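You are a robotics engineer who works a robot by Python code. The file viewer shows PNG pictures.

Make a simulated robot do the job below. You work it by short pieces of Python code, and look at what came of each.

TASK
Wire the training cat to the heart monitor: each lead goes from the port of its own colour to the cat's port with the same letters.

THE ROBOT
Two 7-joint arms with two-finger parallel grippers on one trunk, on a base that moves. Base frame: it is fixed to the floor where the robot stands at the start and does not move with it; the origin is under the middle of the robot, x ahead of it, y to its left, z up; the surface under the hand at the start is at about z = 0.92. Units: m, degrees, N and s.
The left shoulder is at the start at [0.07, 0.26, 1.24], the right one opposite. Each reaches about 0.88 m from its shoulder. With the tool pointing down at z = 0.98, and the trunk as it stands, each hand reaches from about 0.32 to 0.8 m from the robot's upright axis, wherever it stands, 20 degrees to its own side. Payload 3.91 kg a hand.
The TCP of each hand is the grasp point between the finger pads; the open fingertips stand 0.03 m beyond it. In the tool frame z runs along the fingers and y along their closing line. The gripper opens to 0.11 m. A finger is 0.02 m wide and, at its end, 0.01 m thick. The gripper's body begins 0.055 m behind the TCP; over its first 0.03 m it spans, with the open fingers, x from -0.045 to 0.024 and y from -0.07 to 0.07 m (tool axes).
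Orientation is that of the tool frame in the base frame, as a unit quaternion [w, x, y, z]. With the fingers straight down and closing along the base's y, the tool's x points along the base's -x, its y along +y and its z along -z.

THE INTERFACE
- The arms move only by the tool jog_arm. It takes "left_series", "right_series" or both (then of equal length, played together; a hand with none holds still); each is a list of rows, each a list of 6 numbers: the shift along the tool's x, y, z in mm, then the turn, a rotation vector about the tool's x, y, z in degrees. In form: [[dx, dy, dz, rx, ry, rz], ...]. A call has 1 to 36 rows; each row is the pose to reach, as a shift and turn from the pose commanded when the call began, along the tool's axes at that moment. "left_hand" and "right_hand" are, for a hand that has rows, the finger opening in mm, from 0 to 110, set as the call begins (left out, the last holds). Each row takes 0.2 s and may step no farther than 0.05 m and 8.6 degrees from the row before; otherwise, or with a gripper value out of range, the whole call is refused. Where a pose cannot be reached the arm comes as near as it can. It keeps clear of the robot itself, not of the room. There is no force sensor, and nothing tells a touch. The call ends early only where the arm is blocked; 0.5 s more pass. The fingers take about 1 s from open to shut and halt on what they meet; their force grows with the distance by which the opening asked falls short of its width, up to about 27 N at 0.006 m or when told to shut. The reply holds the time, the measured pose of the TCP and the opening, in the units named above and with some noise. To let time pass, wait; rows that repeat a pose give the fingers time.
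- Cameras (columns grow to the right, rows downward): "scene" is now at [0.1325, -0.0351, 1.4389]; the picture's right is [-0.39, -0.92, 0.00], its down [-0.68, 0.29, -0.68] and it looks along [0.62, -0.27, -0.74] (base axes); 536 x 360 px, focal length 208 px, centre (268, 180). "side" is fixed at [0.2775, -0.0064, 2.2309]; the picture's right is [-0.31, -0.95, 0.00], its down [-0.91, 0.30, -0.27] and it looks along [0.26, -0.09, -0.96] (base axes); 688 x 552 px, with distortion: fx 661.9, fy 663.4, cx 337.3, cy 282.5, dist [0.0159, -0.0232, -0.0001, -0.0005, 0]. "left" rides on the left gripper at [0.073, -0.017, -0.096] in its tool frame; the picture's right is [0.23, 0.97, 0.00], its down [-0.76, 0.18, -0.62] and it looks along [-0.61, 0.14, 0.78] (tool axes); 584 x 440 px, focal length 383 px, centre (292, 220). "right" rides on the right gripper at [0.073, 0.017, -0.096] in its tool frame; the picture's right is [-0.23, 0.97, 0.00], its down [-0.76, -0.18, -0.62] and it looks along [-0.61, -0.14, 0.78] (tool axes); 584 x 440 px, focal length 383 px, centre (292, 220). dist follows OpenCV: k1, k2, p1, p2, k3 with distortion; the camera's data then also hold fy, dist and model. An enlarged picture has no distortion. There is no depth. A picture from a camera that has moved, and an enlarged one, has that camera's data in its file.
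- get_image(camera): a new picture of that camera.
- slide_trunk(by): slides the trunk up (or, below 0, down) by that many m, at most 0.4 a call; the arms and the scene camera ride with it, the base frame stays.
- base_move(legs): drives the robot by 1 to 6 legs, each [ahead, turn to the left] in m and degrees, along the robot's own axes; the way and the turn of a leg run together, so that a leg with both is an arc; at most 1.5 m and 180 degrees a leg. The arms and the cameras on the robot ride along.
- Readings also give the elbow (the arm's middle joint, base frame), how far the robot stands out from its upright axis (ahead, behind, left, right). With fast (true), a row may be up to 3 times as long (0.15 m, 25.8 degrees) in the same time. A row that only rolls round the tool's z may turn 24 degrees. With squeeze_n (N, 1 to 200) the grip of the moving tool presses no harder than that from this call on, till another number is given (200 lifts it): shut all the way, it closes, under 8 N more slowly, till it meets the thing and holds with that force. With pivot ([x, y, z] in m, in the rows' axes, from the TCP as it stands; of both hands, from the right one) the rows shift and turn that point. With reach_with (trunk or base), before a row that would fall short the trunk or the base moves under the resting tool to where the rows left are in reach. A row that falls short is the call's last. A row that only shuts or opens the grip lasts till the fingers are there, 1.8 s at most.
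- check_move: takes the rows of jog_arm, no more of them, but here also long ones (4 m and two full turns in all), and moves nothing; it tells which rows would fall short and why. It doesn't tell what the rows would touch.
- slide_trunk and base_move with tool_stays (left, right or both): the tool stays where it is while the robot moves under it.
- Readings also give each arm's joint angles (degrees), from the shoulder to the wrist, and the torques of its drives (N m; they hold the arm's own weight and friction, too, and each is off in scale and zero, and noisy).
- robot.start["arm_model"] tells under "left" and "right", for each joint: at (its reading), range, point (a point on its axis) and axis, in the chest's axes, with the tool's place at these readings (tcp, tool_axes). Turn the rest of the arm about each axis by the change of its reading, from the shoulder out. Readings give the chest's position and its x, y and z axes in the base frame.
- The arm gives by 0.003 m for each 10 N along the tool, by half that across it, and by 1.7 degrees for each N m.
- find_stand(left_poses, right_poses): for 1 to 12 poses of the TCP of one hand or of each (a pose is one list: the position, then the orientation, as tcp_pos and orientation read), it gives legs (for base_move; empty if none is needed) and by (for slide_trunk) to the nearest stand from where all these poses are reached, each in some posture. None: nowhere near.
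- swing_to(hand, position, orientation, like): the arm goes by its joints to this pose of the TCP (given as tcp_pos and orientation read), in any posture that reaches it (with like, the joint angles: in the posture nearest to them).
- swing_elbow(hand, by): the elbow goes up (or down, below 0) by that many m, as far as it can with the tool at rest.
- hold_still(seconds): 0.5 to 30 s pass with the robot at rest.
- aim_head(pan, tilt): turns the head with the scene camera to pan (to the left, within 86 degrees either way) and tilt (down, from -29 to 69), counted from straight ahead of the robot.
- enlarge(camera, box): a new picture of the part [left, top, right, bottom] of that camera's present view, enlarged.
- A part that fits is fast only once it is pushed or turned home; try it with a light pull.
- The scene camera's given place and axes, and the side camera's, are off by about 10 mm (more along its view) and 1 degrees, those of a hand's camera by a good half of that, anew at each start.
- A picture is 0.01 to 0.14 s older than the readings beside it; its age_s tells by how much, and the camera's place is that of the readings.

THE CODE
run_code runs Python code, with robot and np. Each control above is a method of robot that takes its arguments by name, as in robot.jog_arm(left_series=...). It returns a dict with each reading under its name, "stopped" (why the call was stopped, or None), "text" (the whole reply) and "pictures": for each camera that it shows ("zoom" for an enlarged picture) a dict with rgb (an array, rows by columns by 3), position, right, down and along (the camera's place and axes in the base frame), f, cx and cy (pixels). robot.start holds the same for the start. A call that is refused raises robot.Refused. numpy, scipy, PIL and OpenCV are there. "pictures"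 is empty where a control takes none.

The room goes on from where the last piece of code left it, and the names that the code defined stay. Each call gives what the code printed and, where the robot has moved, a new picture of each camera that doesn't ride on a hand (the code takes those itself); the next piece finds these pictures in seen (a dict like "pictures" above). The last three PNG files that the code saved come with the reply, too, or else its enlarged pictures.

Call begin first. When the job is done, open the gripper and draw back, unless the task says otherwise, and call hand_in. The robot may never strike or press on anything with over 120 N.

Request:
begin()

```text
The code runs in /workdir/runs/start0.
time: 0.0
left_tcp_pos: [0.2945, 0.1178, 1.3698]
left_orientation: [0.0, 0.001, 1.0, 0.0]
left_gripper_width: 0.11
left_joint angles: [158.4, 20.4, -93.2, 114.1, -78.3, 66.8, -170.6]
left_joint torques: [8.84, 0.17, 2.56, -6.69, -0.16, 0.09, -0.02]
left_elbow: [0.2062, 0.3627, 1.5798]
right_tcp_pos: [0.2902, -0.1281, 1.3402]
right_orientation: [0.0, 0.0, 1.0, 0.002]
right_gripper_width: 0.11
right_joint angles: [148.4, 23.1, -80.8, 121.0, -83.6, 62.2, -163.3]
right_joint torques: [10.41, 0.45, 2.99, -6.65, 0.02, -0.03, -0.08]
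right_elbow: [0.2551, -0.3786, 1.5452]
trunk travel left (down, up): [-0.75, 0.19]
robot x, y, heading: [0.0039, -0.002, -0.2]
stands out: [0.339, 0.284, 0.421, 0.444]
chest position: [-0.0004, 0.0003, 1.24]
chest axes: [[1.0, 0.0, -0.0001], [0.0, 1.0, 0.0], [0.0001, 0.0, 1.0]]
head pan, tilt: [-23.1, 47.4]
at 0 s; pictures: scene, side
```

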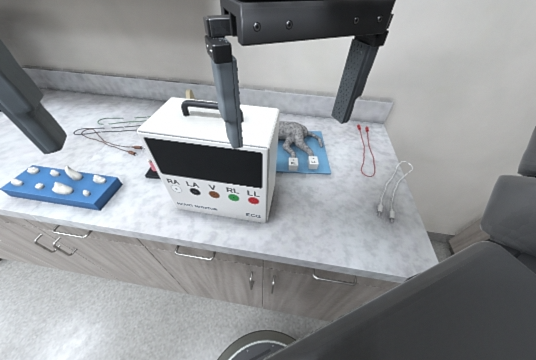

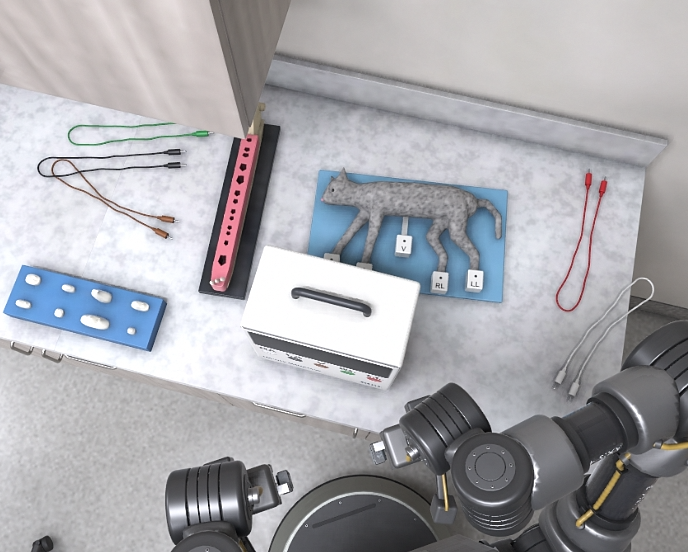

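```python
import os, time, cv2
from PIL import Image
print(os.getcwd())
print(robot.start.keys())
print(robot.start['arm_model'])
def save(p,name):
    Image.fromarray(np.asarray(p['rgb']).astype(np.uint8)).save(name)
r=robot.enlarge(camera='side',box=[300,150,520,330]); save(r['pictures']['zoom'],'a.png'); print({k:v for k,v in r['pictures']['zoom'].items() if k!='rgb'}, r['pictures']['zoom']['rgb'].shape)
r=robot.enlarge(camera='scene',box=[130,90,340,230]); save(r['pictures']['zoom'],'b.png')
r=robot.enlarge(camera='side',box=[20,90,240,270]); save(r['pictures']['zoom'],'c.png')
print(r['text'])
```

```text
/workdir/runs/start0
dict_keys(['stopped', 'text', 'time', 'left_tcp_pos', 'left_orientation', 'left_gripper_width', 'left_joint angles', 'left_joint torques', 'left_elbow', 'right_tcp_pos', 'right_orientation', 'right_gripper_width', 'right_joint angles', 'right_joint torques', 'right_elbow', 'trunk travel left (down, up)', 'robot x, y, heading', 'stands out', 'chest position', 'chest axes', 'head pan, tilt', 'pictures', 'arm_model'])
{'left': {'at': [158.43, 20.36, -93.18, 114.11, -78.33, 66.85, -170.59], 'range': [[-66.0, 170.0], [-23.0, 147.0], [-147.0, 147.0], [2.0, 144.0], [-84.0, 84.0], [-115.0, 115.0], [-172.0, 172.0]], 'point': [[0.0699, 0.1878, 0.0001], [0.0699, 0.2602, 0.0001], [0.109, 0.2997, 0.0991], [0.2058, 0.3628, 0.3394], [0.2232, 0.1295, 0.3494], [0.2935, 0.1179, 0.3189], [0.2935, 0.1179, 0.2639]], 'axis': [[0.0, -1.0, 0.0], [-0.93, 0.0, 0.3675], [-0.3446, -0.348, -0.8719], [0.9215, 0.0521, -0.3849], [-0.3878, 0.0648, -0.9195], [0.1639, 0.9865, 0.0004], [-0.0001, -0.0004, 1.0]], 'slides': [False, False, False, False, False, False, False], 'tcp': [0.2935, 0.1179, 0.1289], 'tool_axes': [[-1.0, 0.0004, -0.0001], [0.0004, 1.0, 0.0004], [0.0001, 0.0004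, -1.0]]}, 'right': {'at': [148.42, 23.05, -80.76, 120.98, -83.65, 62.16, -163.26], 'range': [[-66.0, 170.0], [-23.0, 147.0], [-147.0, 147.0], [2.0, 144.0], [-84.0, 84.0], [-115.0, 115.0], [-172.0, 172.0]], 'point': [[0.0699, -0.1878, 0.0001], [0.0699, -0.2601, 0.0001], [0.1246, -0.3046, 0.0891], [0.2542, -0.3801, 0.3095], [0.2236, -0.1486, 0.3256], [0.2892, -0.1288, 0.2895], [0.2893, -0.1286, 0.2345]], 'axis': [[0.0, -1.0, 0.0], [0.852, 0.0, -0.5236], [0.4818, -0.3916, 0.7839], [-0.8738, -0.1478, 0.4632], [0.4468, 0.1318, 0.8849], [-0.2873, 0.9578, 0.0025], [0.0005, 0.0027, -1.0]], 'slides': [False, False, False, False, False, False, False], 'tcp': [0.2893, -0.1283, 0.0995], 'tool_axes': [[-1.0, 0.0007, -0.0005], [0.0007, 1.0, 0.0027], [0.0005, 0.0027, -1.0]]}}
{'position': array([ 0.2775, -0.0064,  2.2309]), 'right': array([-0.3127, -0.9499,  0.    ]), 'down': array([-0.9132,  0.3006, -0.2749]), 'along': array([ 0.2612, -0.086 , -0.9615]), 'f': 2019.7, 'cx': 122.3, 'cy': 403.1, 'age_s': 0.101} (548, 688, 3)
3.06 times; it has an f, cx and cy of its own
at 0 s; pictures: a.png, b.png, c.png
```

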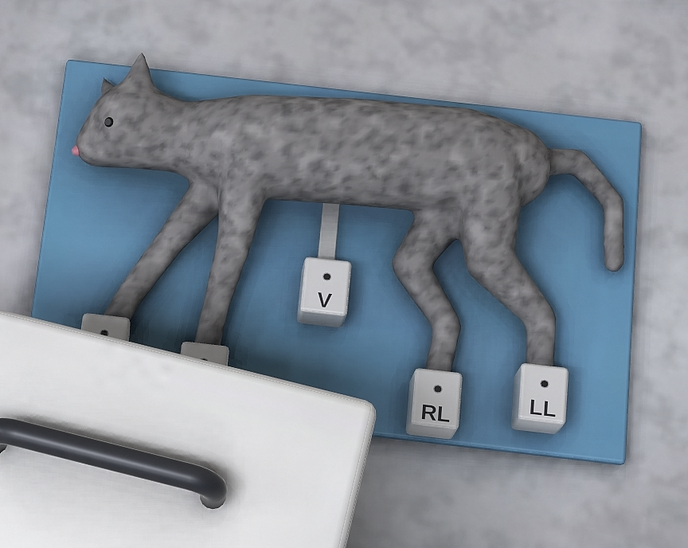

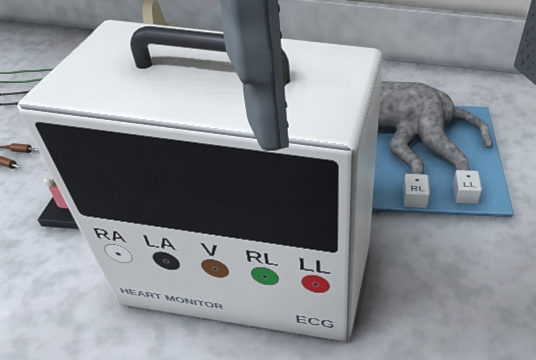

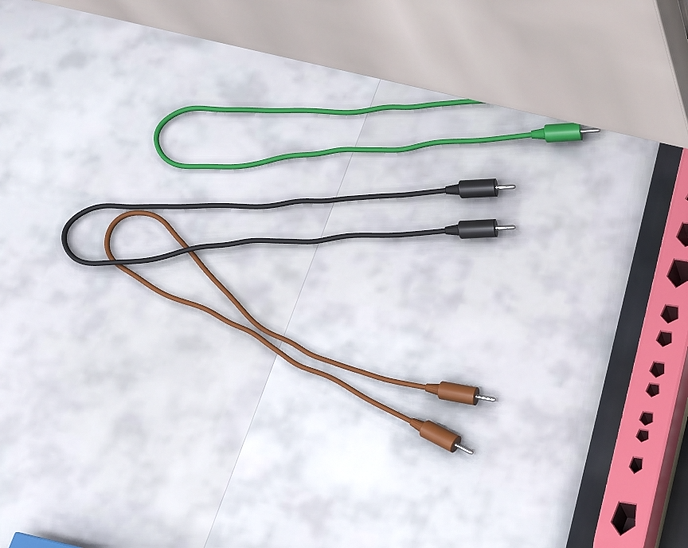

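```python
r=robot.enlarge(camera='side',box=[520,150,688,420]); save(r['pictures']['zoom'],'a.png')
r=robot.enlarge(camera='side',box=[230,230,430,400]); save(r['pictures']['zoom'],'b.png')
r=robot.get_image(camera='right'); save(r['pictures']['right'],'c.png')
print(r['text'])
print(robot.start['pictures']['side'].keys())
```

```text
taken
dict_keys(['position', 'right', 'down', 'along', 'f', 'cx', 'cy', 'fy', 'dist', 'model', 'age_s', 'rgb'])
at 0 s; pictures: a.png, b.png, c.png
```

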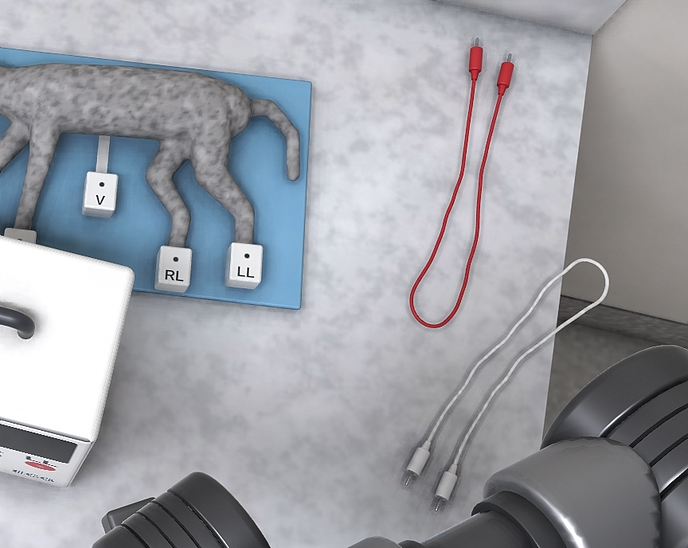

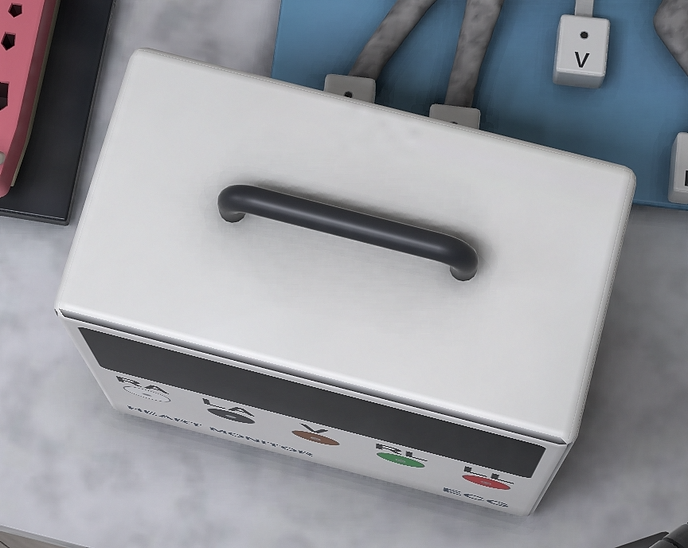

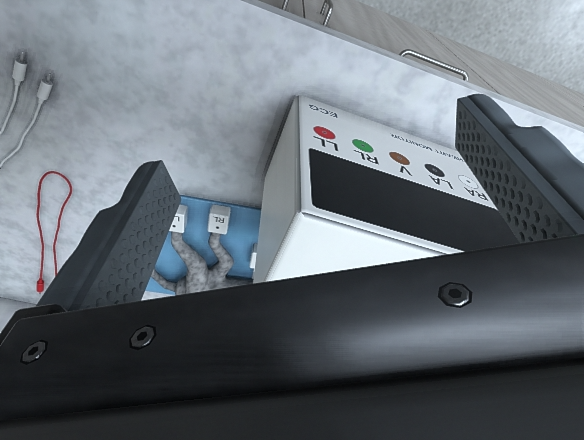

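```python
lib = r'''
import numpy as np, cv2, time
from PIL import Image, ImageDraw
from scipy.spatial.transform import Rotation as Rot
np.set_printoptions(precision=4,suppress=True,linewidth=160)
def save(p,name):
    a=p['rgb'] if isinstance(p,dict) else p
    Image.fromarray(np.asarray(a).astype(np.uint8)).save(name)
def ray(p,u,v):
    f=p['f']; fy=p.get('fy',f)
    if p.get('dist') is not None and np.any(np.array(p['dist'])!=0):
        K=np.array([[f,0,p['cx']],[0,fy,p['cy']],[0,0,1.]])
        x,y=cv2.undistortPoints(np.array([[[u,v]]],float),K,np.array(p['dist'],float))[0,0]
    else:
        x=(u-p['cx'])/f; y=(v-p['cy'])/fy
    d=np.array(p['along'])+x*np.array(p['right'])+y*np.array(p['down'])
    return np.array(p['position'],float), d/np.linalg.norm(d)
def onz(p,u,v,z):
    o,d=ray(p,u,v); return o+d*(z-o[2])/d[2]
def onplane(p,u,v,p0,n):
    o,d=ray(p,u,v); return o+d*np.dot(np.array(p0)-o,n)/np.dot(d,n)
def proj(p,X):
    d=np.array(X)-np.array(p['position'])
    z=d@np.array(p['along'])
    return np.stack([p['cx']+p['f']*(d@np.array(p['right']))/z, p['cy']+p.get('fy',p['f'])*(d@np.array(p['down']))/z],-1)
def tri(rays):
    A=np.zeros((3,3)); b=np.zeros(3)
    for o,d in rays:
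        M=np.eye(3)-np.outer(d,d); A+=M; b+=M@o
    X=np.linalg.solve(A,b)
    return X,[float(np.linalg.norm((np.eye(3)-np.outer(d,d))@(X-o))) for o,d in rays]
def q2R(q): return Rot.from_quat([q[1],q[2],q[3],q[0]]).as_matrix()
def R2q(R):
    q=Rot.from_matrix(R).as_quat(); return [float(q[3]),float(q[0]),float(q[1]),float(q[2])]
def unit(v):
    v=np.array(v,float); return v/np.linalg.norm(v)
'''
open('lib.py','w').write(lib); exec(lib)
S=robot.start['pictures']['side']; C=robot.start['pictures']['scene']
for n,(u,v) in dict(counterBR=(668,140),counterR=(620,380),front1=(200,393),front2=(370,432),back1=(300,95),back2=(640,167),matTL=(319,170),matTR=(508,190),matBR=(503,302),red1=(588,178),red2=(603,186),redloop=(567,310),wh1=(560,378),wh2=(573,390),whloop=(645,279),g1=(202,133),gloop=(69,133),k1=(173,152),k2=(173,165),kloop=(39,167),b1=(167,218),b2=(161,233),bloop=(57,160),pink1=(199,292),pink2=(243,298),pink3=(280,125),blue1=(151,351),blue2=(167,305)).items():
    print(n,onz(S,u,v,0.925))
print('monitor top')
for a,b in [((243,326),(137,131)),((398,369),(268,150)),((421,283),(279,110)),((264,245),(171,97)),((385,390),(267,222)),((373,379),(253.5,201)),((320.5,364),(214,195)),((272.5,350.5),(176,189)),((474.5,272.5),(313.5,157.5)),((440.5,274.5),(293.5,160))]:
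    print(tri([ray(S,*a),ray(C,*b)]))
```

```text
counterBR [ 0.7129 -0.9094  0.925 ]
counterR [ 0.2695 -0.589   0.925 ]
front1 [0.5031 0.2021 0.925 ]
front2 [ 0.3287 -0.0896  0.925 ]
back1 [ 1.0702 -0.1799  0.925 ]
back2 [ 0.6735 -0.8237  0.925 ]
matTL [ 0.8836 -0.1644  0.925 ]
matTR [ 0.7129 -0.5335  0.925 ]
matBR [ 0.4878 -0.4304  0.925 ]
red1 [ 0.685  -0.7068  0.925 ]
red2 [ 0.6579 -0.7296  0.925 ]
redloop [ 0.4318 -0.5471  0.925 ]
wh1 [ 0.3099 -0.4787  0.925 ]
wh2 [ 0.2804 -0.4934  0.925 ]
whloop [ 0.4419 -0.7252  0.925 ]
g1 [1.0475 0.0519 0.925 ]
gloop [1.1379 0.3279 0.925 ]
k1 [1.0229 0.1236 0.925 ]
k2 [0.993  0.1312 0.925 ]
kloop [1.0781 0.406  0.925 ]
b1 [0.8785 0.1736 0.925 ]
b2 [0.8498 0.1938 0.925 ]
bloop [1.0823 0.3659 0.925 ]
pink1 [0.7014 0.1513 0.925 ]
pink2 [0.6612 0.0695 0.925 ]
pink3 [ 1.013  -0.1159  0.925 ]
blue1 [0.6138 0.2732 0.925 ]
blue2 [0.6953 0.2199 0.925 ]
monitor top
(array([0.5332, 0.063 , 1.2141]), [0.0022038649061718774, 0.002203864906171901])
(array([ 0.3935, -0.1451,  1.2076]), [0.0013365066687954005, 0.001336506668795415])
(array([ 0.5135, -0.2251,  1.2053]), [0.0008847675693820633, 0.0008847675693821012])
(array([ 0.6511, -0.0079,  1.2141]), [0.0038438494124169763, 0.0038438494124169824])
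(array([ 0.39  , -0.1401,  0.9782]), [0.0020435041412021153, 0.002043504141202206])
(array([ 0.4081, -0.1164,  1.0572]), [0.00038201227478544384, 0.0003820122747854299])
(array([ 0.4631, -0.0369,  1.0545]), [0.0009595677256437616, 0.0009595677256437722])
(array([0.5116, 0.0397, 1.0606]), [0.0014781749896865845, 0.0014781749896865934])
(array([ 0.5525, -0.3802,  0.9814]), [0.0013854333944579185, 0.0013854333944579194])
(array([ 0.5703, -0.3155,  0.9786]), [0.0017644315169744415, 0.001764431516974429])
at 0 s; pictures: none, as the robot has not moved
```

```python
ims=[]
P={}
for pan,tilt in [(10,20),(-60,30),(45,45),(0,68)]:
    r=robot.aim_head(pan=pan,tilt=tilt)
    p=r['pictures'].get('scene') or robot.get_image(camera='scene')['pictures']['scene']
    P[(pan,tilt)]=p; ims.append(p['rgb'])
    print(pan,tilt,p['position'],p['along'])
save(np.vstack([np.hstack(ims[:2]),np.hstack(ims[2:])]),'a.png')
print(r['text'])
```

```text
10 20 [0.1559 0.0184 1.4868] [ 0.9252  0.1619 -0.3431]
-60 30 [ 0.102  -0.0897  1.4687] [ 0.4336 -0.7505 -0.4987]
45 45 [0.1152 0.0652 1.4429] [ 0.5003  0.5014 -0.7059]
0 68 [0.1127 0.     1.4113] [ 0.3746  0.0002 -0.9272]
time: 6.9
left_tcp_pos: [0.2945, 0.1178, 1.3698]
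left_orientation: [0.0, 0.001, 1.0, 0.0]
left_gripper_width: 0.11
left_joint angles: [158.4, 20.4, -93.2, 114.1, -78.3, 66.8, -170.6]
left_joint torques: [8.71, 0.43, 2.45, -6.45, -0.17, 0.12, -0.02]
left_elbow: [0.2062, 0.3627, 1.5798]
right_tcp_pos: [0.2903, -0.1281, 1.3402]
right_orientation: [0.0, 0.0, 1.0, 0.002]
right_gripper_width: 0.11
right_joint angles: [148.4, 23.1, -80.8, 121.0, -83.6, 62.2, -163.3]
right_joint torques: [10.44, 0.39, 3.09, -6.62, 0.04, -0.01, -0.08]
right_elbow: [0.2551, -0.3786, 1.5452]
trunk travel left (down, up): [-0.75, 0.19]
robot x, y, heading: [0.0039, -0.002, -0.2]
stands out: [0.339, 0.284, 0.421, 0.444]
chest position: [-0.0003, 0.0003, 1.24]
chest axes: [[1.0, 0.0, -0.0001], [0.0, 1.0, 0.0], [0.0001, 0.0, 1.0]]
head pan, tilt: [0.0, 68.0]
at 7 s; pictures: scene, side, a.png
```

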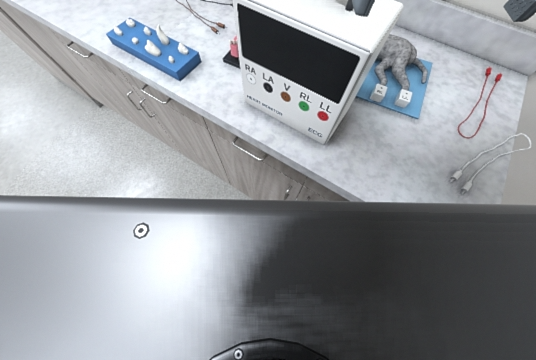

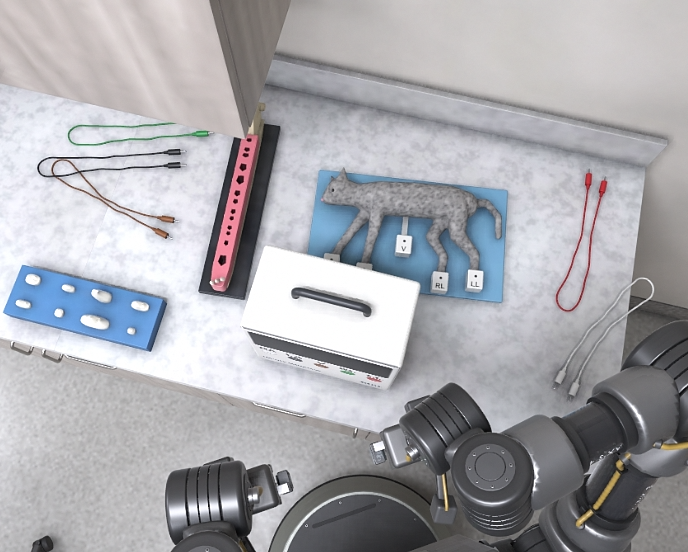

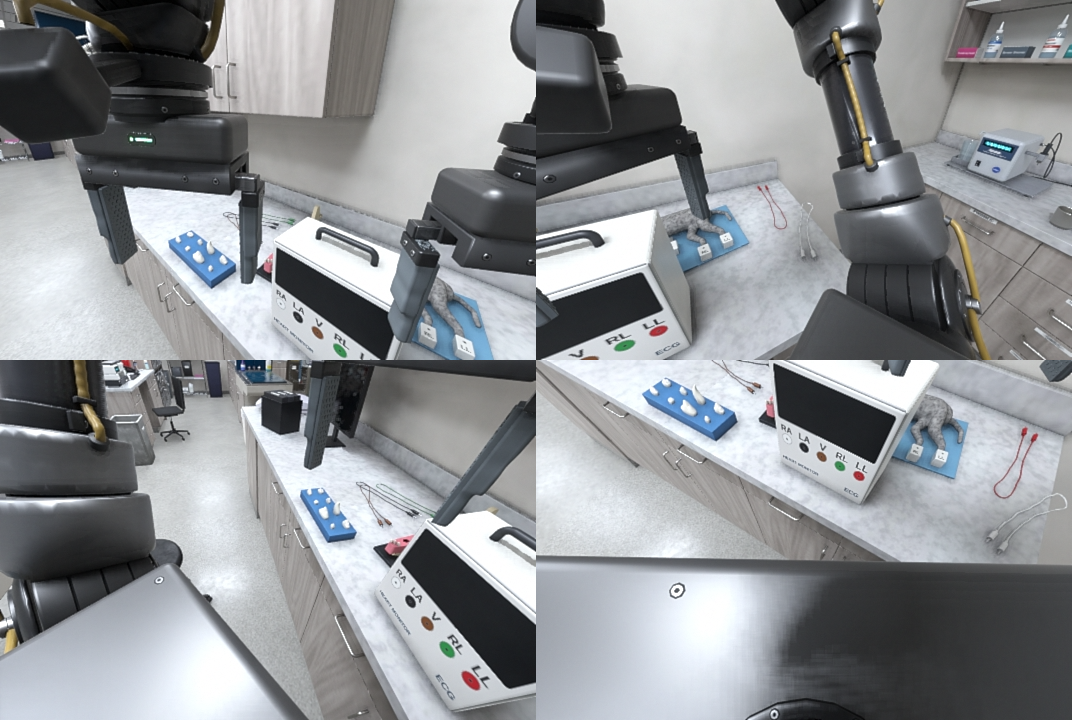

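```python
print(tri([ray(S,246,138),ray(P[(10,20)],324,116)]))
print(tri([ray(S,274,57),ray(P[(10,20)],374,116)]))
ims=[]
for pan,tilt in [(85,40),(-85,45)]:
    r=robot.aim_head(pan=pan,tilt=tilt)
    p=r['pictures'].get('scene') or robot.get_image(camera='scene')['pictures']['scene']
    P[(pan,tilt)]=p; ims.append(p['rgb'])
r=robot.get_image(camera='left'); save(r['pictures']['left'],'b.png')
save(np.hstack(ims),'a.png')
r=robot.aim_head(pan=-20,tilt=45)
```

```text
(array([ 0.7078, -0.0247,  1.4593]), [0.0007294890923314485, 0.0007294890923314294])
(array([ 0.7985, -0.1283,  1.4597]), [0.03743560486817279, 0.03743560486817281])
at 14 s; pictures: scene, side, b.png, a.png
```

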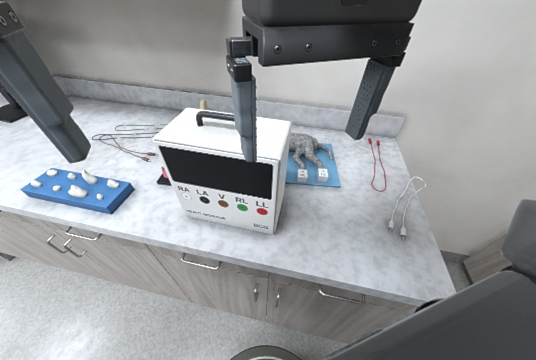

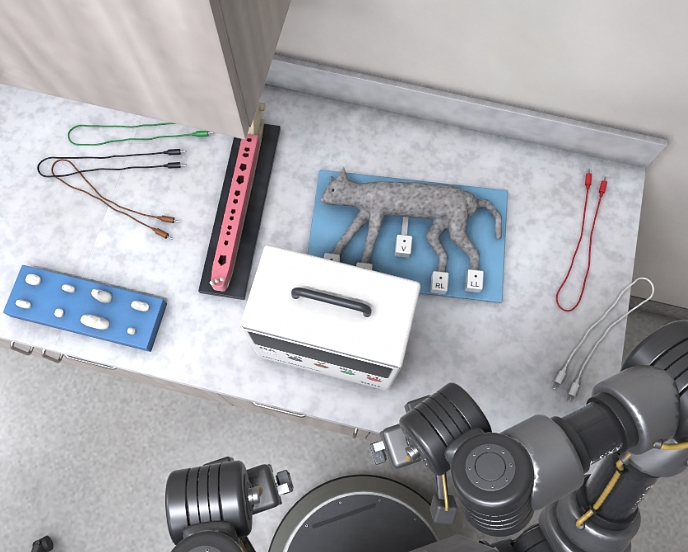

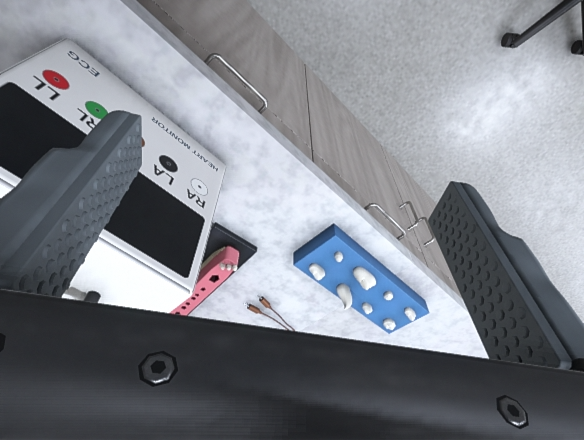

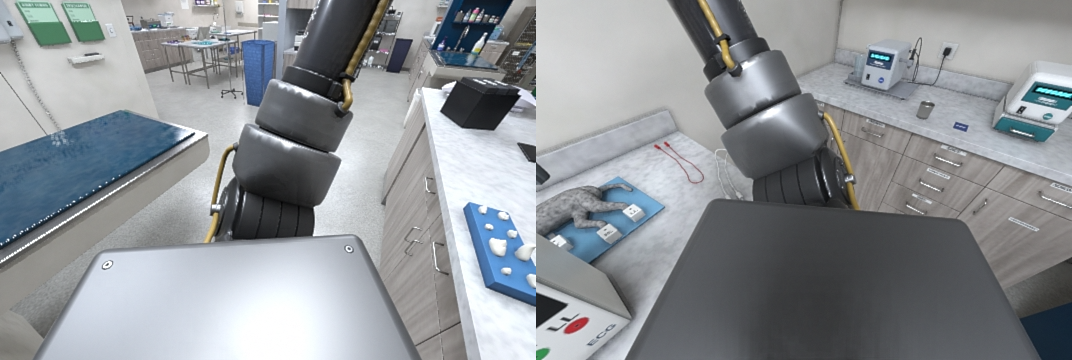

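```python
a=onz(S,200,393,0.92); b=onz(S,370,432,0.92); c=onz(S,5,339,0.92)
print(a,b,c, np.degrees(np.arctan2(*(c-b)[[1,0]])))
TH=np.radians(-32.0)
Rc=Rot.from_euler('z',TH).as_matrix()
def W(p): return Rc@np.array(p,float)   # counter -> base
def Cn(p): return Rc.T@np.array(p,float)
for n,(u,v) in dict(counterBR=(668,140),counterR=(620,380),front0=(5,339),front1=(200,393),front2=(370,432),back1=(300,95),back2=(640,167),matTL=(319,170),matTR=(508,190),matBR=(503,302),red1=(588,178),red2=(603,186),redloop=(567,310),wh1=(560,378),wh2=(573,390),whloop=(645,279),g1=(202,133),gloop=(69,133),k1=(173,152),k2=(173,165),kloop=(39,167),b1=(167,218),b2=(161,233),bloop=(57,160),pink1=(199,292),pink2=(243,298),pink3=(280,125),blue1=(151,351),blue2=(167,305),blue3=(3,312),blue4=(22,266)).items():
    print(n,Cn(onz(S,u,v,0.925)))
for n,(u,v) in dict(RA=(330.3,257.5),LA=(363.5,266.5),V=(404.5,239),RL=(440.5,274.5),LL=(474.5,272.5)).items():
    print(n,Cn(onz(S,u,v,0.975)))
for x in [[0.5332, 0.063 , 1.2141],[ 0.3935, -0.1451,  1.2076],[ 0.5135, -0.2251,  1.2053],[ 0.6511, -0.0079,  1.2141],[ 0.4081, -0.1164,  1.0572],[0.5116, 0.0397, 1.0606],[ 0.7078, -0.0247,  1.4593]]: print(Cn(x))
p=P[(85,40)]
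for uv in [(208,133),(0,262),(110,110)]:
    print('table',[Cn(onz(p,*uv,z)) for z in (0.8,0.9,1.0)])
p=P[(-85,45)]
for uv in [(290,107),(535,170)]:
    print('other counter',Cn(onz(p,*uv,0.92)))
for uv in [(272,552),(300,501),(350,478),(400,480),(440,500)]:
    print('base',[np.linalg.norm(onz(S,*uv,z)[:2]) for z in (0.2,0.3,0.4)])
```

```text
[0.504  0.2029 0.92  ] [ 0.3289 -0.0899  0.92  ] [0.7302 0.5458 0.92  ] 57.73552504628156
counterBR [ 1.0865 -0.3934  0.925 ]
counterR [ 0.5407 -0.3567  0.925 ]
front0 [0.3297 0.8471 0.925 ]
front1 [0.3196 0.438  0.925 ]
front2 [0.3262 0.0982 0.925 ]
back1 [1.0029 0.4146 0.925 ]
back2 [ 1.0077 -0.3416  0.925 ]
matTL [0.8365 0.3288 0.925 ]
matTR [ 0.8873 -0.0747  0.925 ]
matBR [ 0.6418 -0.1066  0.925 ]
red1 [ 0.9555 -0.2365  0.925 ]
red2 [ 0.9446 -0.2701  0.925 ]
redloop [ 0.6562 -0.2352  0.925 ]
wh1 [ 0.5164 -0.2417  0.925 ]
wh2 [ 0.4993 -0.2699  0.925 ]
whloop [ 0.759  -0.3808  0.925 ]
g1 [0.8608 0.5992 0.925 ]
gloop [0.7912 0.8811 0.925 ]
k1 [0.802  0.6469 0.925 ]
k2 [0.7726 0.6375 0.925 ]
kloop [0.6991 0.9156 0.925 ]
b1 [0.653  0.6127 0.925 ]
b2 [0.618  0.6147 0.925 ]
bloop [0.7239 0.8838 0.925 ]
pink1 [0.5147 0.5    0.925 ]
pink2 [0.5239 0.4094 0.925 ]
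pink3 [0.9205 0.4385 0.925 ]
blue1 [0.3758 0.5569 0.925 ]
blue2 [0.4731 0.555  0.925 ]
blue3 [0.3806 0.8716 0.925 ]
blue4 [0.481  0.8699 0.925 ]
RA [0.6345 0.253  0.975 ]
LA [0.632  0.1844 0.975 ]
V [0.7079 0.1175 0.975 ]
RL [0.6522 0.0326 0.975 ]
LL [ 0.6723 -0.032   0.975 ]
[0.4188 0.336  1.2141]
[0.4106 0.0855 1.2076]
[0.5548 0.0812 1.2053]
[0.5564 0.3383 1.2141]
[0.4078 0.1175 1.0572]
[0.4128 0.3048 1.0606]
[0.6133 0.3541 1.4593]
table [array([-0.9319,  1.0554,  0.8   ]), array([-0.789 ,  0.9106,  0.9   ]), array([-0.6461,  0.7658,  1.    ])]
table [array([-0.9532,  0.0227,  0.8   ]), array([-0.807 ,  0.0365,  0.9   ]), array([-0.6608,  0.0503,  1.    ])]
table [array([-1.9025,  1.0079,  0.8   ]), array([-1.6104,  0.8704,  0.9   ]), array([-1.3184,  0.7328,  1.    ])]
other counter [ 0.658  -0.9917  0.92  ]
other counter [-0.3535 -1.109   0.92  ]
base [np.float64(0.27118770459795966), np.float64(0.2643551462361909), np.float64(0.2581112088934973)]
base [np.float64(0.2653348561049689), np.float64(0.26435283319280267), np.float64(0.2635337198173974)]
base [np.float64(0.2536821391967495), np.float64(0.25475965603355444), np.float64(0.25584824561729835)]
base [np.float64(0.26544016958705163), np.float64(0.2630041143851676), np.float64(0.26086545752737833)]
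base [np.float64(0.2889380140016219), np.float64(0.2805263889050954), np.float64(0.272705433661823)]
at 14 s; pictures: none, as the robot has not moved
```

```python
lib2 = r'''
from scipy.optimize import least_squares
AM=robot.start['arm_model']
def _rot(ax,a):
    x,y,z=ax; c=np.cos(a); s=np.sin(a); t=1-c
    return np.array([[t*x*x+c,t*x*y-s*z,t*x*z+s*y],[t*x*y+s*z,t*y*y+c,t*y*z-s*x],[t*x*z-s*y,t*y*z+s*x,t*z*z+c]])
_A={h:dict(at=np.array(AM[h]['at']),pt=np.array(AM[h]['point']),ax=np.array([unit(a) for a in AM[h]['axis']]),tcp=np.array(AM[h]['tcp']),
      R=Rot.from_matrix(np.array(AM[h]['tool_axes']).T).as_matrix(),rng=np.array(AM[h]['range'])) for h in ('left','right')}
def fk(h,q):
    m=_A[h]; R=np.eye(3); t=np.zeros(3); pts=[]; axs=[]
    for i in range(7):
        p=R@m['pt'][i]+t; a=R@m['ax'][i]; pts.append(p); axs.append(a)
        Ri=_rot(a,np.radians(q[i]-m['at'][i])); R=Ri@R; t=Ri@(t-p)+p
    return R@m['tcp']+t, R@m['R'], np.array(pts), np.array(axs)
def ik(h,p,R,q0,iters=60,margin=3):
    m=_A[h]; q=np.array(q0,float); lo=m['rng'][:,0]+margin; hi=m['rng'][:,1]-margin
    for it in range(iters):
        tp,tR,pts,axs=fk(h,q)
        e=np.r_[p-tp,0.3*Rot.from_matrix(R@tR.T).as_rotvec()]
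        if np.linalg.norm(e)<2e-4: return q,True
        J=np.vstack([np.cross(axs,tp-pts).T,0.3*axs.T])
        for k in range(3):
            dq=J.T@np.linalg.solve(J@J.T+1e-4*np.eye(6),e)
            bad=((q<=lo+1e-6)&(dq<0))|((q>=hi-1e-6)&(dq>0))
            if not bad.any(): break
            J[:,bad]=0
        dq=np.degrees(dq); n=np.abs(dq).max()
        if n>20: dq*=20/n
        q=np.clip(q+dq,lo,hi)
    return q,False
TH=np.radians(-32.0)
Rc=Rot.from_euler('z',TH).as_matrix()
def W(p): return Rc@np.array(p,float)
def Cn(p): return Rc.T@np.array(p,float)
'''
open('lib2.py','w').write(lib2); exec(lib2)
for h in ('left','right'):
    tp,tR,pts,axs=fk(h,[0,0,0,2,0,0,0]); print(h,tp,'\n',tR,'\n',pts,'\n',axs)
r=robot.enlarge(camera='side',box=[520,150,688,420]); z=r['pictures']['zoom']
red=[(475,78),(470,110),(464,160),(452,205),(436,252),(415,285),(411,305),(420,322),(435,326),(452,316),(466,280),(477,240),(481,180),(490,135),(501,96)]
pts=np.array([onz(z,*u,0.923) for u in red]); print('red cable',np.linalg.norm(np.diff(pts,axis=0),axis=1).sum())
r=robot.enlarge(camera='side',box=[550,150,665,242]); save(r['pictures']['zoom'],'a.png'); zr=r['pictures']['zoom']
r=robot.enlarge(camera='side',box=[350,370,520,550]); save(r['pictures']['zoom'],'b.png')
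r=robot.enlarge(camera='side',box=[150,430,310,550]); save(r['pictures']['zoom'],'c.png')
```

```text
left [ 0.0875  0.2602 -0.8786] 
 [[-0.9994  0.      0.035 ]
 [ 0.      1.      0.0001]
 [-0.035   0.0001 -0.9994]] 
 [[ 0.0699  0.1878  0.0001]
 [ 0.0699  0.2602  0.0001]
 [ 0.0699  0.2602 -0.1134]
 [ 0.101   0.2602 -0.3783]
 [ 0.0781  0.2603 -0.6113]
 [ 0.0808  0.2602 -0.6888]
 [ 0.0828  0.2602 -0.7437]] 
 [[ 0.     -1.      0.    ]
 [ 1.      0.      0.0001]
 [-0.0001 -0.0001  1.    ]
 [-0.0001 -1.     -0.0002]
 [ 0.9994 -0.      0.035 ]
 [-0.     -1.     -0.0002]
 [-0.035  -0.0001  0.9994]]
right [ 0.0873 -0.2603 -0.8785] 
 [[-0.9994  0.0001  0.0351]
 [ 0.0001  1.     -0.0001]
 [-0.0351 -0.0001 -0.9994]] 
 [[ 0.0699 -0.1878  0.0001]
 [ 0.0699 -0.2601  0.0001]
 [ 0.0699 -0.2601 -0.1134]
 [ 0.101  -0.2602 -0.3782]
 [ 0.078  -0.2602 -0.6112]
 [ 0.0808 -0.2602 -0.6886]
 [ 0.0826 -0.2602 -0.7435]] 
 [[ 0.     -1.      0.    ]
 [-1.      0.     -0.0001]
 [ 0.0001 -0.0001 -1.    ]
 [-0.0001 -1.      0.0001]
 [-0.9994  0.0001 -0.035 ]
 [-0.0001 -1.      0.0001]
 [ 0.0351 -0.0001 -0.9994]]
red cable 0.5695909825217527
at 14 s; pictures: a.png, b.png, c.png
```

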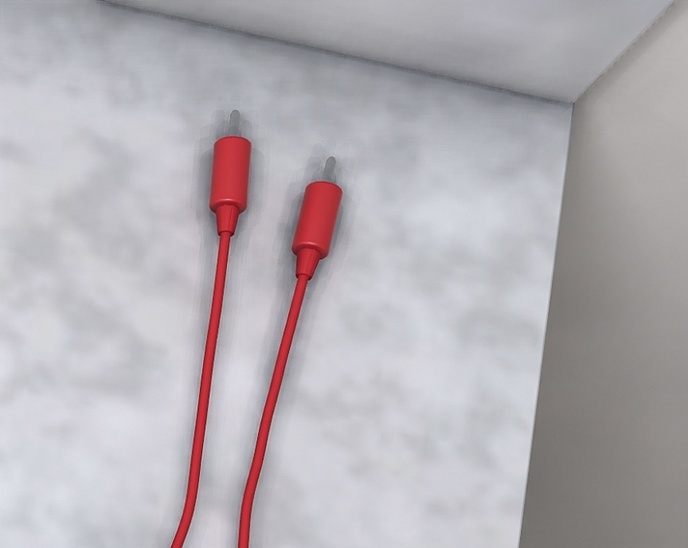

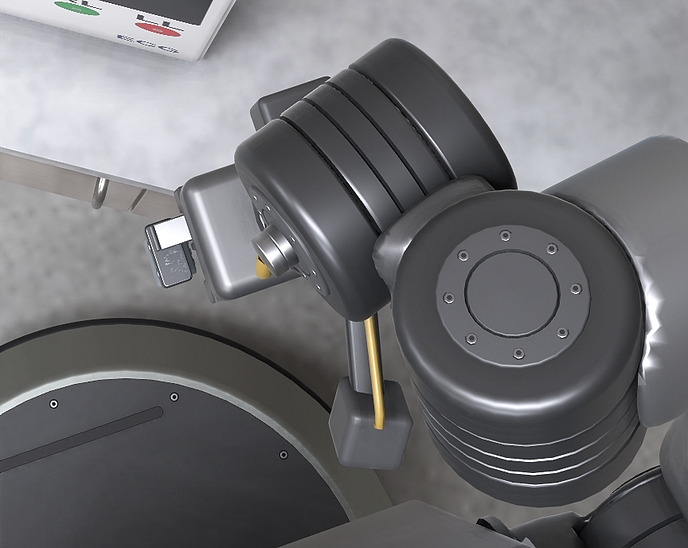

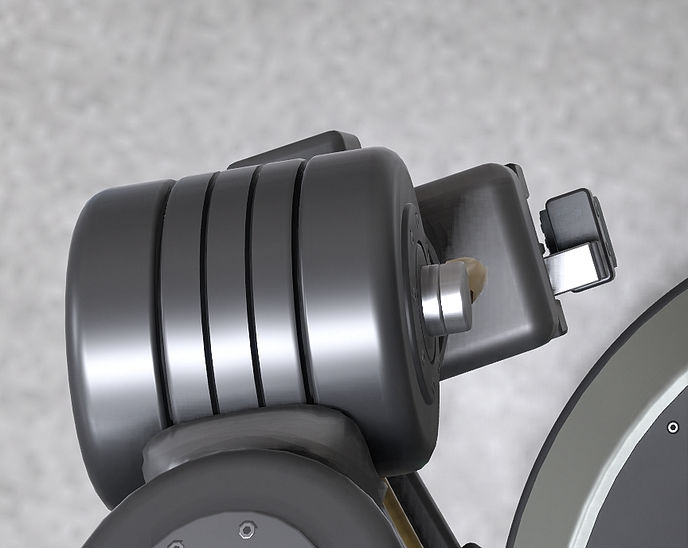

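```python
lib3 = r'''
def _rotb(ax,a):
    K=np.zeros(ax.shape[:-1]+(3,3)); K[...,0,1]=-ax[...,2];K[...,0,2]=ax[...,1];K[...,1,0]=ax[...,2];K[...,1,2]=-ax[...,0];K[...,2,0]=-ax[...,1];K[...,2,1]=ax[...,0]
    return np.eye(3)+np.sin(a)[:,None,None]*K+(1-np.cos(a))[:,None,None]*(K@K)
def fkb(h,Q):
    m=_A[h]; N=len(Q); R=np.tile(np.eye(3),(N,1,1)); t=np.zeros((N,3)); pts=np.zeros((N,7,3)); axs=np.zeros((N,7,3))
    for i in range(7):
        pts[:,i]=R@m['pt'][i]+t; axs[:,i]=R@m['ax'][i]
        Ri=_rotb(m['ax'][i],np.radians(Q[:,i]-m['at'][i]))
        R=R@Ri; t=pts[:,i]-R@m['pt'][i]
    return R@m['tcp']+t, R@m['R'], pts, axs
def ikb(h,P,R,Q,iters=40,margin=4):
    m=_A[h]; lo=m['rng'][:,0]+margin; hi=m['rng'][:,1]-margin; Q=np.clip(np.array(Q,float),lo,hi); N=len(Q)
    P=np.broadcast_to(P,(N,3)); R=np.broadcast_to(R,(N,3,3)); act=np.arange(N); ok=np.zeros(N,bool)
    for it in range(iters):
        q=Q[act]; tp,tR,pts,axs=fkb(h,q)
        e=np.c_[P[act]-tp,0.3*Rot.from_matrix(R[act]@tR.transpose(0,2,1)).as_rotvec()]
        done=np.linalg.norm(e,axis=1)<5e-4; ok[act[done]]=True
        if done.all(): break
        k=~done; act=act[k]; q=q[k]; e=e[k]
        J=np.concatenate([np.cross(axs[k],tp[k][:,None]-pts[k]),0.3*axs[k]],2).transpose(0,2,1).copy()
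        for _ in range(2):
            dq=(J.transpose(0,2,1)@np.linalg.solve(J@J.transpose(0,2,1)+2e-4*np.eye(6),e[...,None]))[...,0]
            bad=((q<=lo+1e-6)&(dq<0))|((q>=hi-1e-6)&(dq>0))
            J=J*(~bad)[:,None,:]
        dq=np.degrees(dq); n=np.abs(dq).max(1,keepdims=True); dq*=np.minimum(1,25/np.maximum(n,1e-9))
        Q[act]=np.clip(q+dq,lo,hi)
    return Q,ok
# boxes in the counter frame: name:(lo,hi)
ENV=dict(counter=([0.315,-0.37,0],[1.05,3,0.92]),splash=([0.99,-0.37,0.9],[1.1,3,1.03]),wall=([1.015,-3,0],[2,3,3]),
 monitor=([0.41,0.08,0.9],[0.558,0.34,1.215]),handle=([0.47,0.135,1.2],[0.50,0.285,1.26]),cabinet=([0.59,0.345,1.45],[1.1,3,2.4]),
 pink=([0.51,0.41,0.9],[0.93,0.52,0.98]),ramus=([0.83,0.44,0.9],[0.96,0.52,1.08]),tray=([0.37,0.55,0.9],[0.485,0.875,1.0]),
 cat=([0.74,-0.06,0.9],[0.88,0.32,1.0]),ports=([0.59,-0.06,0.9],[0.75,0.28,0.972]))
def boxd(X,lo,hi):
    d=np.maximum(np.array(lo)-X,X-np.array(hi)); return np.linalg.norm(np.maximum(d,0),axis=-1)+np.minimum(d.max(-1),0)
def toolpts(h):
    L=[];r=[]
    for x in (-0.04,-0.01,0.019):
        for y in (-0.065,-0.03,0,0.03,0.065):
            for z in (-0.06,-0.085,-0.11): L.append([x,y,z]); r.append(0.006)
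    L.append([0.079,(-1 if h=='left' else 1)*0.018,-0.104]); r.append(0.024)
    return np.array(L),np.array(r)
def spheres(h,Q):
    tp,tR,pts,axs=fkb(h,Q); C=[];r=[]
    for s in (0.35,0.55,0.78): C.append(pts[:,1]+(pts[:,3]-pts[:,1])*s); r.append(0.06)
    C.append(pts[:,3]); r.append(0.075)
    for s in (0.35,0.68): C.append(pts[:,3]+(pts[:,4]-pts[:,3])*s); r.append(0.052)
    C.append(pts[:,4]); r.append(0.06); C.append(pts[:,5]); r.append(0.06); C.append(pts[:,6]); r.append(0.045)
    L,rr=toolpts(h)
    return np.concatenate([np.stack(C,1),tp[:,None]+L@tR.transpose(0,2,1)],1),np.r_[r,rr]
def standT(st):
    return Rot.from_euler('z',st[2],degrees=True).as_matrix(),np.array([st[0],st[1],st[3]])
def clear(h,Q,st,armonly=False,detail=False,env=None):
    C,r=spheres(h,np.atleast_2d(Q)); 
    if armonly: C=C[:,:9]; r=r[:9]
    Rs,ts=standT(st); X=C@Rs.T+ts
    D={k:(boxd(X,*b)-r).min(1) for k,b in (env or ENV).items()}
    D['trunk']=(boxd(C[:,2:],[-0.15,-0.16,-1],[0.14,0.16,0.07])-r[2:]).min(1)
    D['head']=(np.linalg.norm(C[:,1:]-[0.05,0,0.23],axis=-1)-0.12-r[1:]).min(1)
    if detail: return D
    return np.min(list(D.values()),0)
def jmargin(h,Q):
    m=_A[h]['rng']; Q=np.atleast_2d(Q); return np.minimum(Q-m[:,0],m[:,1]-Q).min(1)
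def sols(h,p,R,st,N=60,seed=0):
    Rs,ts=standT(st); m=_A[h]['rng']; Q=np.random.default_rng(seed).uniform(m[:,0],m[:,1],(N,7))
    Q,ok=ikb(h,Rs.T@(np.array(p)-ts),Rs.T@R,Q); return Q[ok]
def gripR(n,w,a):
    n=unit(n); w=np.array(w,float); w=unit(w-n*(w@n)); a=np.radians(a)
    z=np.cos(a)*n+np.sin(a)*w; x=np.sin(a)*n-np.cos(a)*w
    return np.c_[x,np.cross(z,x),z]
def best(h,p,R,st,N=60):
    Q=sols(h,p,R,st,N)
    if len(Q)==0: return None
    c=clear(h,Q,st,armonly=True); j=jmargin(h,Q); s=np.minimum(c/0.05,1)*1.0+np.minimum(j/25,1); s[c<0.01]-=5
    i=np.argmax(s); return Q[i],c[i],j[i],clear(h,Q[i],st)[0]
'''
open('lib3.py','w').write(lib3); exec(lib3)
def show(tag,b):
    print(tag, None if b is None else (np.round(b[0]).astype(int).tolist(),'arm %.3f jm %.0f all %.3f'%b[1:]))
t=time.time()
for st in [(-0.15,0.3,0,1.24),(-0.15,0.3,0,1.42),(0,0.2,0,1.42)]:
  print(st)
  for roll in (-30,0,30,60,90):
    R=gripR([1,0,0],[0,np.sin(np.radians(roll)),-np.cos(np.radians(roll))],45)
    show(('mon',roll),best('right',np.array([0.395,0.165,1.055])-0.02*R[:,2],R,st))
for st in [(0,0.1,0,1.24),(0,0.1,0,1.42),(-0.1,0.1,0,1.3)]:
  print(st)
  for az in (0,30,60,90,110):
    R=gripR([0,0,-1],[np.cos(np.radians(az)),np.sin(np.radians(az)),0],45)
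    show(('catRL',az),best('right',np.array([0.652,0.033,0.995])-0.02*R[:,2],R,st))
print(time.time()-t)
```

```text
(-0.15, 0.3, 0, 1.24)
('mon', -30) ([126, -15, -135, 121, -75, -17, 27], 'arm 0.080 jm 8 all 0.023')
('mon', 0) ([123, 8, -126, 130, -67, -33, 28], 'arm 0.080 jm 14 all 0.023')
('mon', 30) ([115, 34, -125, 133, -36, -45, 6], 'arm 0.080 jm 11 all 0.023')
('mon', 60) ([32, 32, -17, 131, -66, -38, -28], 'arm 0.080 jm 13 all 0.043')
('mon', 90) ([76, 53, -120, 125, 42, -18, -32], 'arm 0.082 jm 19 all 0.051')
(-0.15, 0.3, 0, 1.42)
('mon', -30) ([43, 20, -73, 110, -17, -110, -111], 'arm 0.080 jm 5 all 0.023')
('mon', 0) ([24, 21, -42, 118, -26, -89, -107], 'arm 0.080 jm 26 all 0.023')
('mon', 30) ([22, 31, -37, 118, -37, -57, -76], 'arm 0.080 jm 26 all 0.023')
('mon', 60) ([5, 21, -11, 111, -41, -27, -79], 'arm 0.080 jm 33 all 0.043')
('mon', 90) ([4, 28, -24, 100, -18, 7, -64], 'arm 0.082 jm 44 all 0.051')
(0, 0.2, 0, 1.42)
('mon', -30) None
('mon', 0) None
('mon', 30) ([81, 9, -137, 134, -7, -91, -10], 'arm 0.046 jm 10 all 0.023')
('mon', 60) ([43, 31, -121, 129, 68, -41, -96], 'arm 0.026 jm 15 all 0.026')
('mon', 90) ([32, 35, -111, 116, 58, -8, -67], 'arm 0.038 jm 26 all 0.038')
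(0, 0.1, 0, 1.24)
('catRL', 0) ([45, 6, -52, 101, 34, -97, 19], 'arm -0.013 jm 18 all -0.017')
('catRL', 30) ([82, 27, -84, 100, -55, -35, 119], 'arm 0.057 jm 29 all 0.017')
('catRL', 60) ([99, 28, -116, 92, -23, 3, 98], 'arm 0.088 jm 31 all 0.040')
('catRL', 90) ([90, 23, -99, 68, -45, 33, 57], 'arm 0.089 jm 39 all 0.039')
('catRL', 110) ([93, 7, -115, 36, -58, 64, 25], 'arm 0.072 jm 26 all 0.033')
(0, 0.1, 0, 1.42)
('catRL', 0) ([33, 9, -54, 85, 14, -71, 41], 'arm -0.013 jm 32 all -0.018')
('catRL', 30) ([52, 24, -73, 85, -30, -40, 79], 'arm 0.057 jm 47 all 0.017')
('catRL', 60) ([64, 26, -88, 74, -31, -3, 66], 'arm 0.088 jm 49 all 0.040')
('catRL', 90) ([73, 15, -104, 46, -37, 37, 44], 'arm 0.089 jm 38 all 0.039')
('catRL', 110) None
(-0.1, 0.1, 0, 1.3)
('catRL', 0) ([78, 9, -86, 67, -53, -47, 129], 'arm -0.013 jm 31 all -0.018')
('catRL', 30) ([61, 14, -50, 68, -50, -39, 72], 'arm 0.057 jm 34 all 0.017')
('catRL', 60) ([87, 17, -110, 56, -26, 19, 83], 'arm 0.088 jm 37 all 0.039')
('catRL', 90) None
('catRL', 110) None
1.3825273513793945
at 14 s; pictures: none, as the robot has not moved
```

```python
lib4 = r'''
ST={}
def upd(r):
    for k,v in r.items():
        if k not in ('pictures','text'): ST[k]=v
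    if r.get('stopped'): print('STOPPED:',r['stopped'])
    return r
def pose(h):
    return Cn(ST[h+'_tcp_pos']), Rc.T@q2R(ST[h+'_orientation'])
def stand():
    c=Cn(ST['chest position']); ax=Cn(ST['chest axes'][0]); return (c[0],c[1],float(np.degrees(np.arctan2(ax[1],ax[0]))),c[2])
def qn(h): return np.array(ST[h+'_joint angles'])
def status():
    print('stand',np.round(stand(),3),'t',ST['time'])
    for h in ('left','right'):
        p,R=pose(h); print(h,p,'z',R[:,2].round(3),'x',R[:,0].round(3),'w',ST[h+'_gripper_width'],'q',qn(h).round(0).tolist(),'clr %.3f'%clear(h,qn(h),stand())[0])
'''
open('lib4.py','w').write(lib4); exec(lib4)
r=upd(robot.slide_trunk(by=0.15))
r=upd(robot.base_move(legs=[[0,-32],[-0.12,0]]))
print(r['text']); status()
r=upd(robot.aim_head(pan=10,tilt=45))
```

```text
time: 19.5
left_tcp_pos: [0.2087, 0.0056, 1.519]
left_orientation: [0.0, 0.281, 0.96, 0.0]
left_gripper_width: 0.11
left_joint angles: [158.5, 20.3, -93.3, 114.0, -78.4, 66.9, -170.8]
left_joint torques: [8.13, 0.28, 1.97, -6.34, -0.16, 0.12, -0.09]
left_elbow: [0.2689, 0.2587, 1.7278]
right_tcp_pos: [0.0729, -0.199, 1.4889]
right_orientation: [0.0, 0.283, 0.959, 0.001]
right_gripper_width: 0.11
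right_joint angles: [148.5, 23.0, -80.7, 120.8, -83.9, 62.2, -163.5]
right_joint torques: [10.07, 0.8, 2.85, -6.79, -0.02, -0.02, -0.14]
right_elbow: [-0.0908, -0.3914, 1.6953]
trunk travel left (down, up): [-0.899, 0.041]
robot x, y, heading: [-0.1019, 0.0682, -32.6]
stands out: [0.339, 0.284, 0.421, 0.443]
chest position: [-0.102, 0.0652, 1.3895]
chest axes: [[0.8412, -0.5407, -0.0003], [0.5407, 0.8412, -0.0002], [0.0003, 0.0, 1.0]]
head pan, tilt: [-20.0, 45.0]
stand [-0.121  0.001 -0.732  1.39 ] t 19.5
left [0.174  0.1153 1.519 ] z [ 0.  0. -1.] x [-1.     0.011  0.   ] w 0.11 q [158.0, 20.0, -93.0, 114.0, -78.0, 67.0, -171.0] clr 0.049
right [ 0.1673 -0.1301  1.4889] z [-0.001  0.002 -1.   ] x [-1.     0.015  0.001] w 0.11 q [148.0, 23.0, -81.0, 121.0, -84.0, 62.0, -164.0] clr 0.052
at 21 s; pictures: scene, side
```

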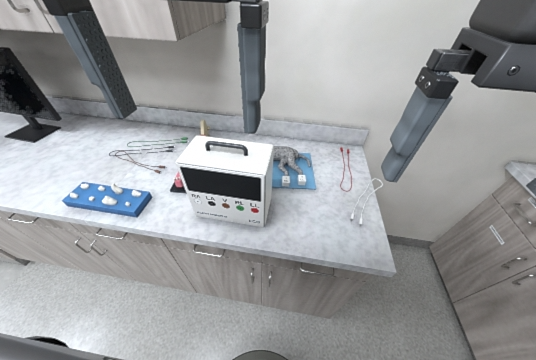

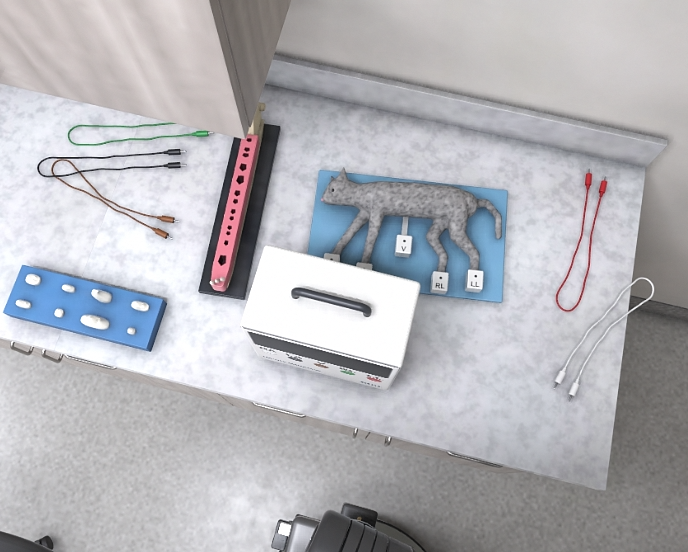

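```python
lib5 = r'''
def pathclear(h,q0,q1,st=None,n=30,detail=False):
    Q=np.linspace(q0,q1,n); st=st or stand()
    if detail: return {k:round(float(v.min()),3) for k,v in clear(h,Q,st,detail=True).items() if v.min()<0.08}
    return clear(h,Q,st).min()
def armgap(ql,qr):
    Cl,rl=spheres('left',np.atleast_2d(ql)); Cr,rr=spheres('right',np.atleast_2d(qr))
    return (np.linalg.norm(Cl[:,:,None]-Cr[:,None],axis=-1)-rl[:,None]-rr[None]).min()
def swing(h,p,R,like):
    r=upd(robot.swing_to(hand=h,position=W(p).tolist(),orientation=R2q(Rc@R),like=[float(x) for x in like]))
    return r
def interp(p0,R0,way,step=0.03,ang=6):
    out=[]
    for p1,R1 in way:
        p1=np.array(p1,float); rv=Rot.from_matrix(R0.T@R1).as_rotvec()
        n=max(1,int(np.ceil(max(np.linalg.norm(p1-p0)/step,np.degrees(np.linalg.norm(rv))/ang))))
        for i in range(1,n+1):
            out.append((p0+(p1-p0)*i/n,R0@Rot.from_rotvec(rv*i/n).as_matrix()))
        p0,R0=p1,R1
    return out
def torows(p0,R0,L):
    return [np.r_[R0.T@(p-p0)*1000,np.degrees(Rot.from_matrix(R0.T@R).as_rotvec())].tolist() for p,R in L]
def simlin(h,way,q0=None,st=None,start=None):
    st=st or stand(); Rs,ts=standT(st); q=qn(h) if q0 is None else q0
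    if start is None:
        tp,tR,_,_=fk(h,q); start=(Rs@tp+ts,Rs@tR)
    Q=[];oks=[]
    for p,R in interp(*start,way):
        q,ok=ik(h,Rs.T@(p-ts),Rs.T@R,q); Q.append(q); oks.append(ok)
    Q=np.array(Q)
    return Q,all(oks),{k:round(float(v.min()),3) for k,v in clear(h,Q,st,detail=True).items() if v.min()<0.05}
def chk(h,way):
    p0,R0=pose(h); rows=torows(p0,R0,interp(p0,R0,way,0.045,8))
    if len(rows)>36: rows=torows(p0,R0,way)
    return robot.check_move(**{h+'_series':rows})['text']
def lin(h,way,hand=None,step=0.03,ang=6,**kw):
    p0,R0=pose(h); L=interp(p0,R0,way,step,ang)
    while L:
        p0,R0=pose(h); a={h+'_series':torows(p0,R0,L[:36])}; L=L[36:]
        if hand is not None: a[h+'_hand']=hand
        r=upd(robot.jog_arm(**a,**kw))
        if r.get('stopped'): break
    p,R=pose(h); e=np.linalg.norm(p-way[-1][0]); ea=np.degrees(Rot.from_matrix(R.T@way[-1][1]).magnitude())
    if e>0.003 or ea>1.5: print('OFF',h,round(e,4),round(ea,1),r['text'][:400])
    return r
def rel(h,d,rv=(0,0,0),step=0.01,hand=None,**kw):
    p0,R0=pose(h); d=np.array(d,float); rv=np.array(rv,float); n=max(1,int(np.ceil(max(np.linalg.norm(d)/step,np.linalg.norm(rv)/5))))
    a={h+'_series':[np.r_[R0.T@d*1000*i/n,R0.T@rv*i/n].tolist() for i in range(1,n+1)]}
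    if hand is not None: a[h+'_hand']=hand
    return upd(robot.jog_arm(**a,**kw))
def grip(h,mm,n=2,**kw):
    return upd(robot.jog_arm(**{h+'_series':[[0]*6]*n,h+'_hand':mm},**kw))
def _tag(p,cam):
    p=dict(p); p['cam']=cam; p['rgb']=np.asarray(p['rgb'])
    if cam in('left','right'): p['tool']=pose(cam)
    p['stand']=stand(); p['head']=ST.get('head pan, tilt')
    return p
def shot(cam): return _tag(robot.get_image(camera=cam)['pictures'][cam],cam)
SZ=dict(left=(584,440),right=(584,440),scene=(536,360),side=(688,552))
def zoom(cam,u,v,k):
    w,h=SZ[cam]; bw=w/k; bh=h/k; l=min(max(u-bw/2,0),w-bw); t=min(max(v-bh/2,0),h-bh)
    return _tag(robot.enlarge(camera=cam,box=[int(round(l)),int(round(t)),int(round(l+bw)),int(round(t+bh))])['pictures']['zoom'],cam)
def tile(ims,name,cols=2):
    ims=[np.asarray(i['rgb'] if isinstance(i,dict) else i) for i in ims]; H=max(i.shape[0] for i in ims); Wd=max(i.shape[1] for i in ims)
    cols=min(cols,len(ims)); rows=-(-len(ims)//cols); out=np.zeros((rows*H,cols*Wd,3),np.uint8)
    for k,i in enumerate(ims): out[(k//cols)*H:(k//cols)*H+i.shape[0],(k%cols)*Wd:(k%cols)*Wd+i.shape[1]]=i
    save(out,name)
'''
open('lib5.py','w').write(lib5); exec(lib5)
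sd=lambda a:np.sin(np.radians(a)); cd=lambda a:np.cos(np.radians(a))
st=stand()
RR=gripR([1,0,0],[0,sd(70),-cd(70)],45); pR=np.array([0.27,0.02,1.16])
RL_=gripR([1,0,0],[0,-sd(60),-cd(60)],20); pL=np.array([0.27,0.36,1.2])
for h,p,R in (('right',pR,RR),('left',pL,RL_)):
    b=best(h,p,R,st); show(h,b)
    print(pathclear(h,qn(h),b[0],detail=True))
    Q=np.linspace(qn(h),b[0],8); Rs,ts=standT(st); print(fkb(h,Q)[0]@Rs.T+ts)
    if h=='right': qR=b[0]; print(armgap(qn('left'),np.linspace(qn(h),b[0],20)))
    else: qL=b[0]; print(armgap(np.linspace(qn(h),b[0],20),qR))
```

```text
right ([87, 1, -120, 140, -64, -101, 68], 'arm 0.058 jm 4 all 0.058')
{'trunk': 0.058, 'head': 0.052}
[[ 0.167  -0.1306  1.4903]
 [ 0.251  -0.1113  1.4241]
 [ 0.3129 -0.0899  1.3573]
 [ 0.3498 -0.0646  1.2939]
 [ 0.3609 -0.0368  1.2386]
 [ 0.3479 -0.0101  1.1957]
 [ 0.3155  0.0105  1.1689]
 [ 0.2702  0.0202  1.1598]]
0.09190231714682565
left None
Traceback (most recent call last):
  File "code10", line 77, in <module>
    print(pathclear(h,qn(h),b[0],detail=True))
                            ~^^^
TypeError: 'NoneType' object is not subscriptable
at 21 s; pictures: none, as the robot has not moved
```

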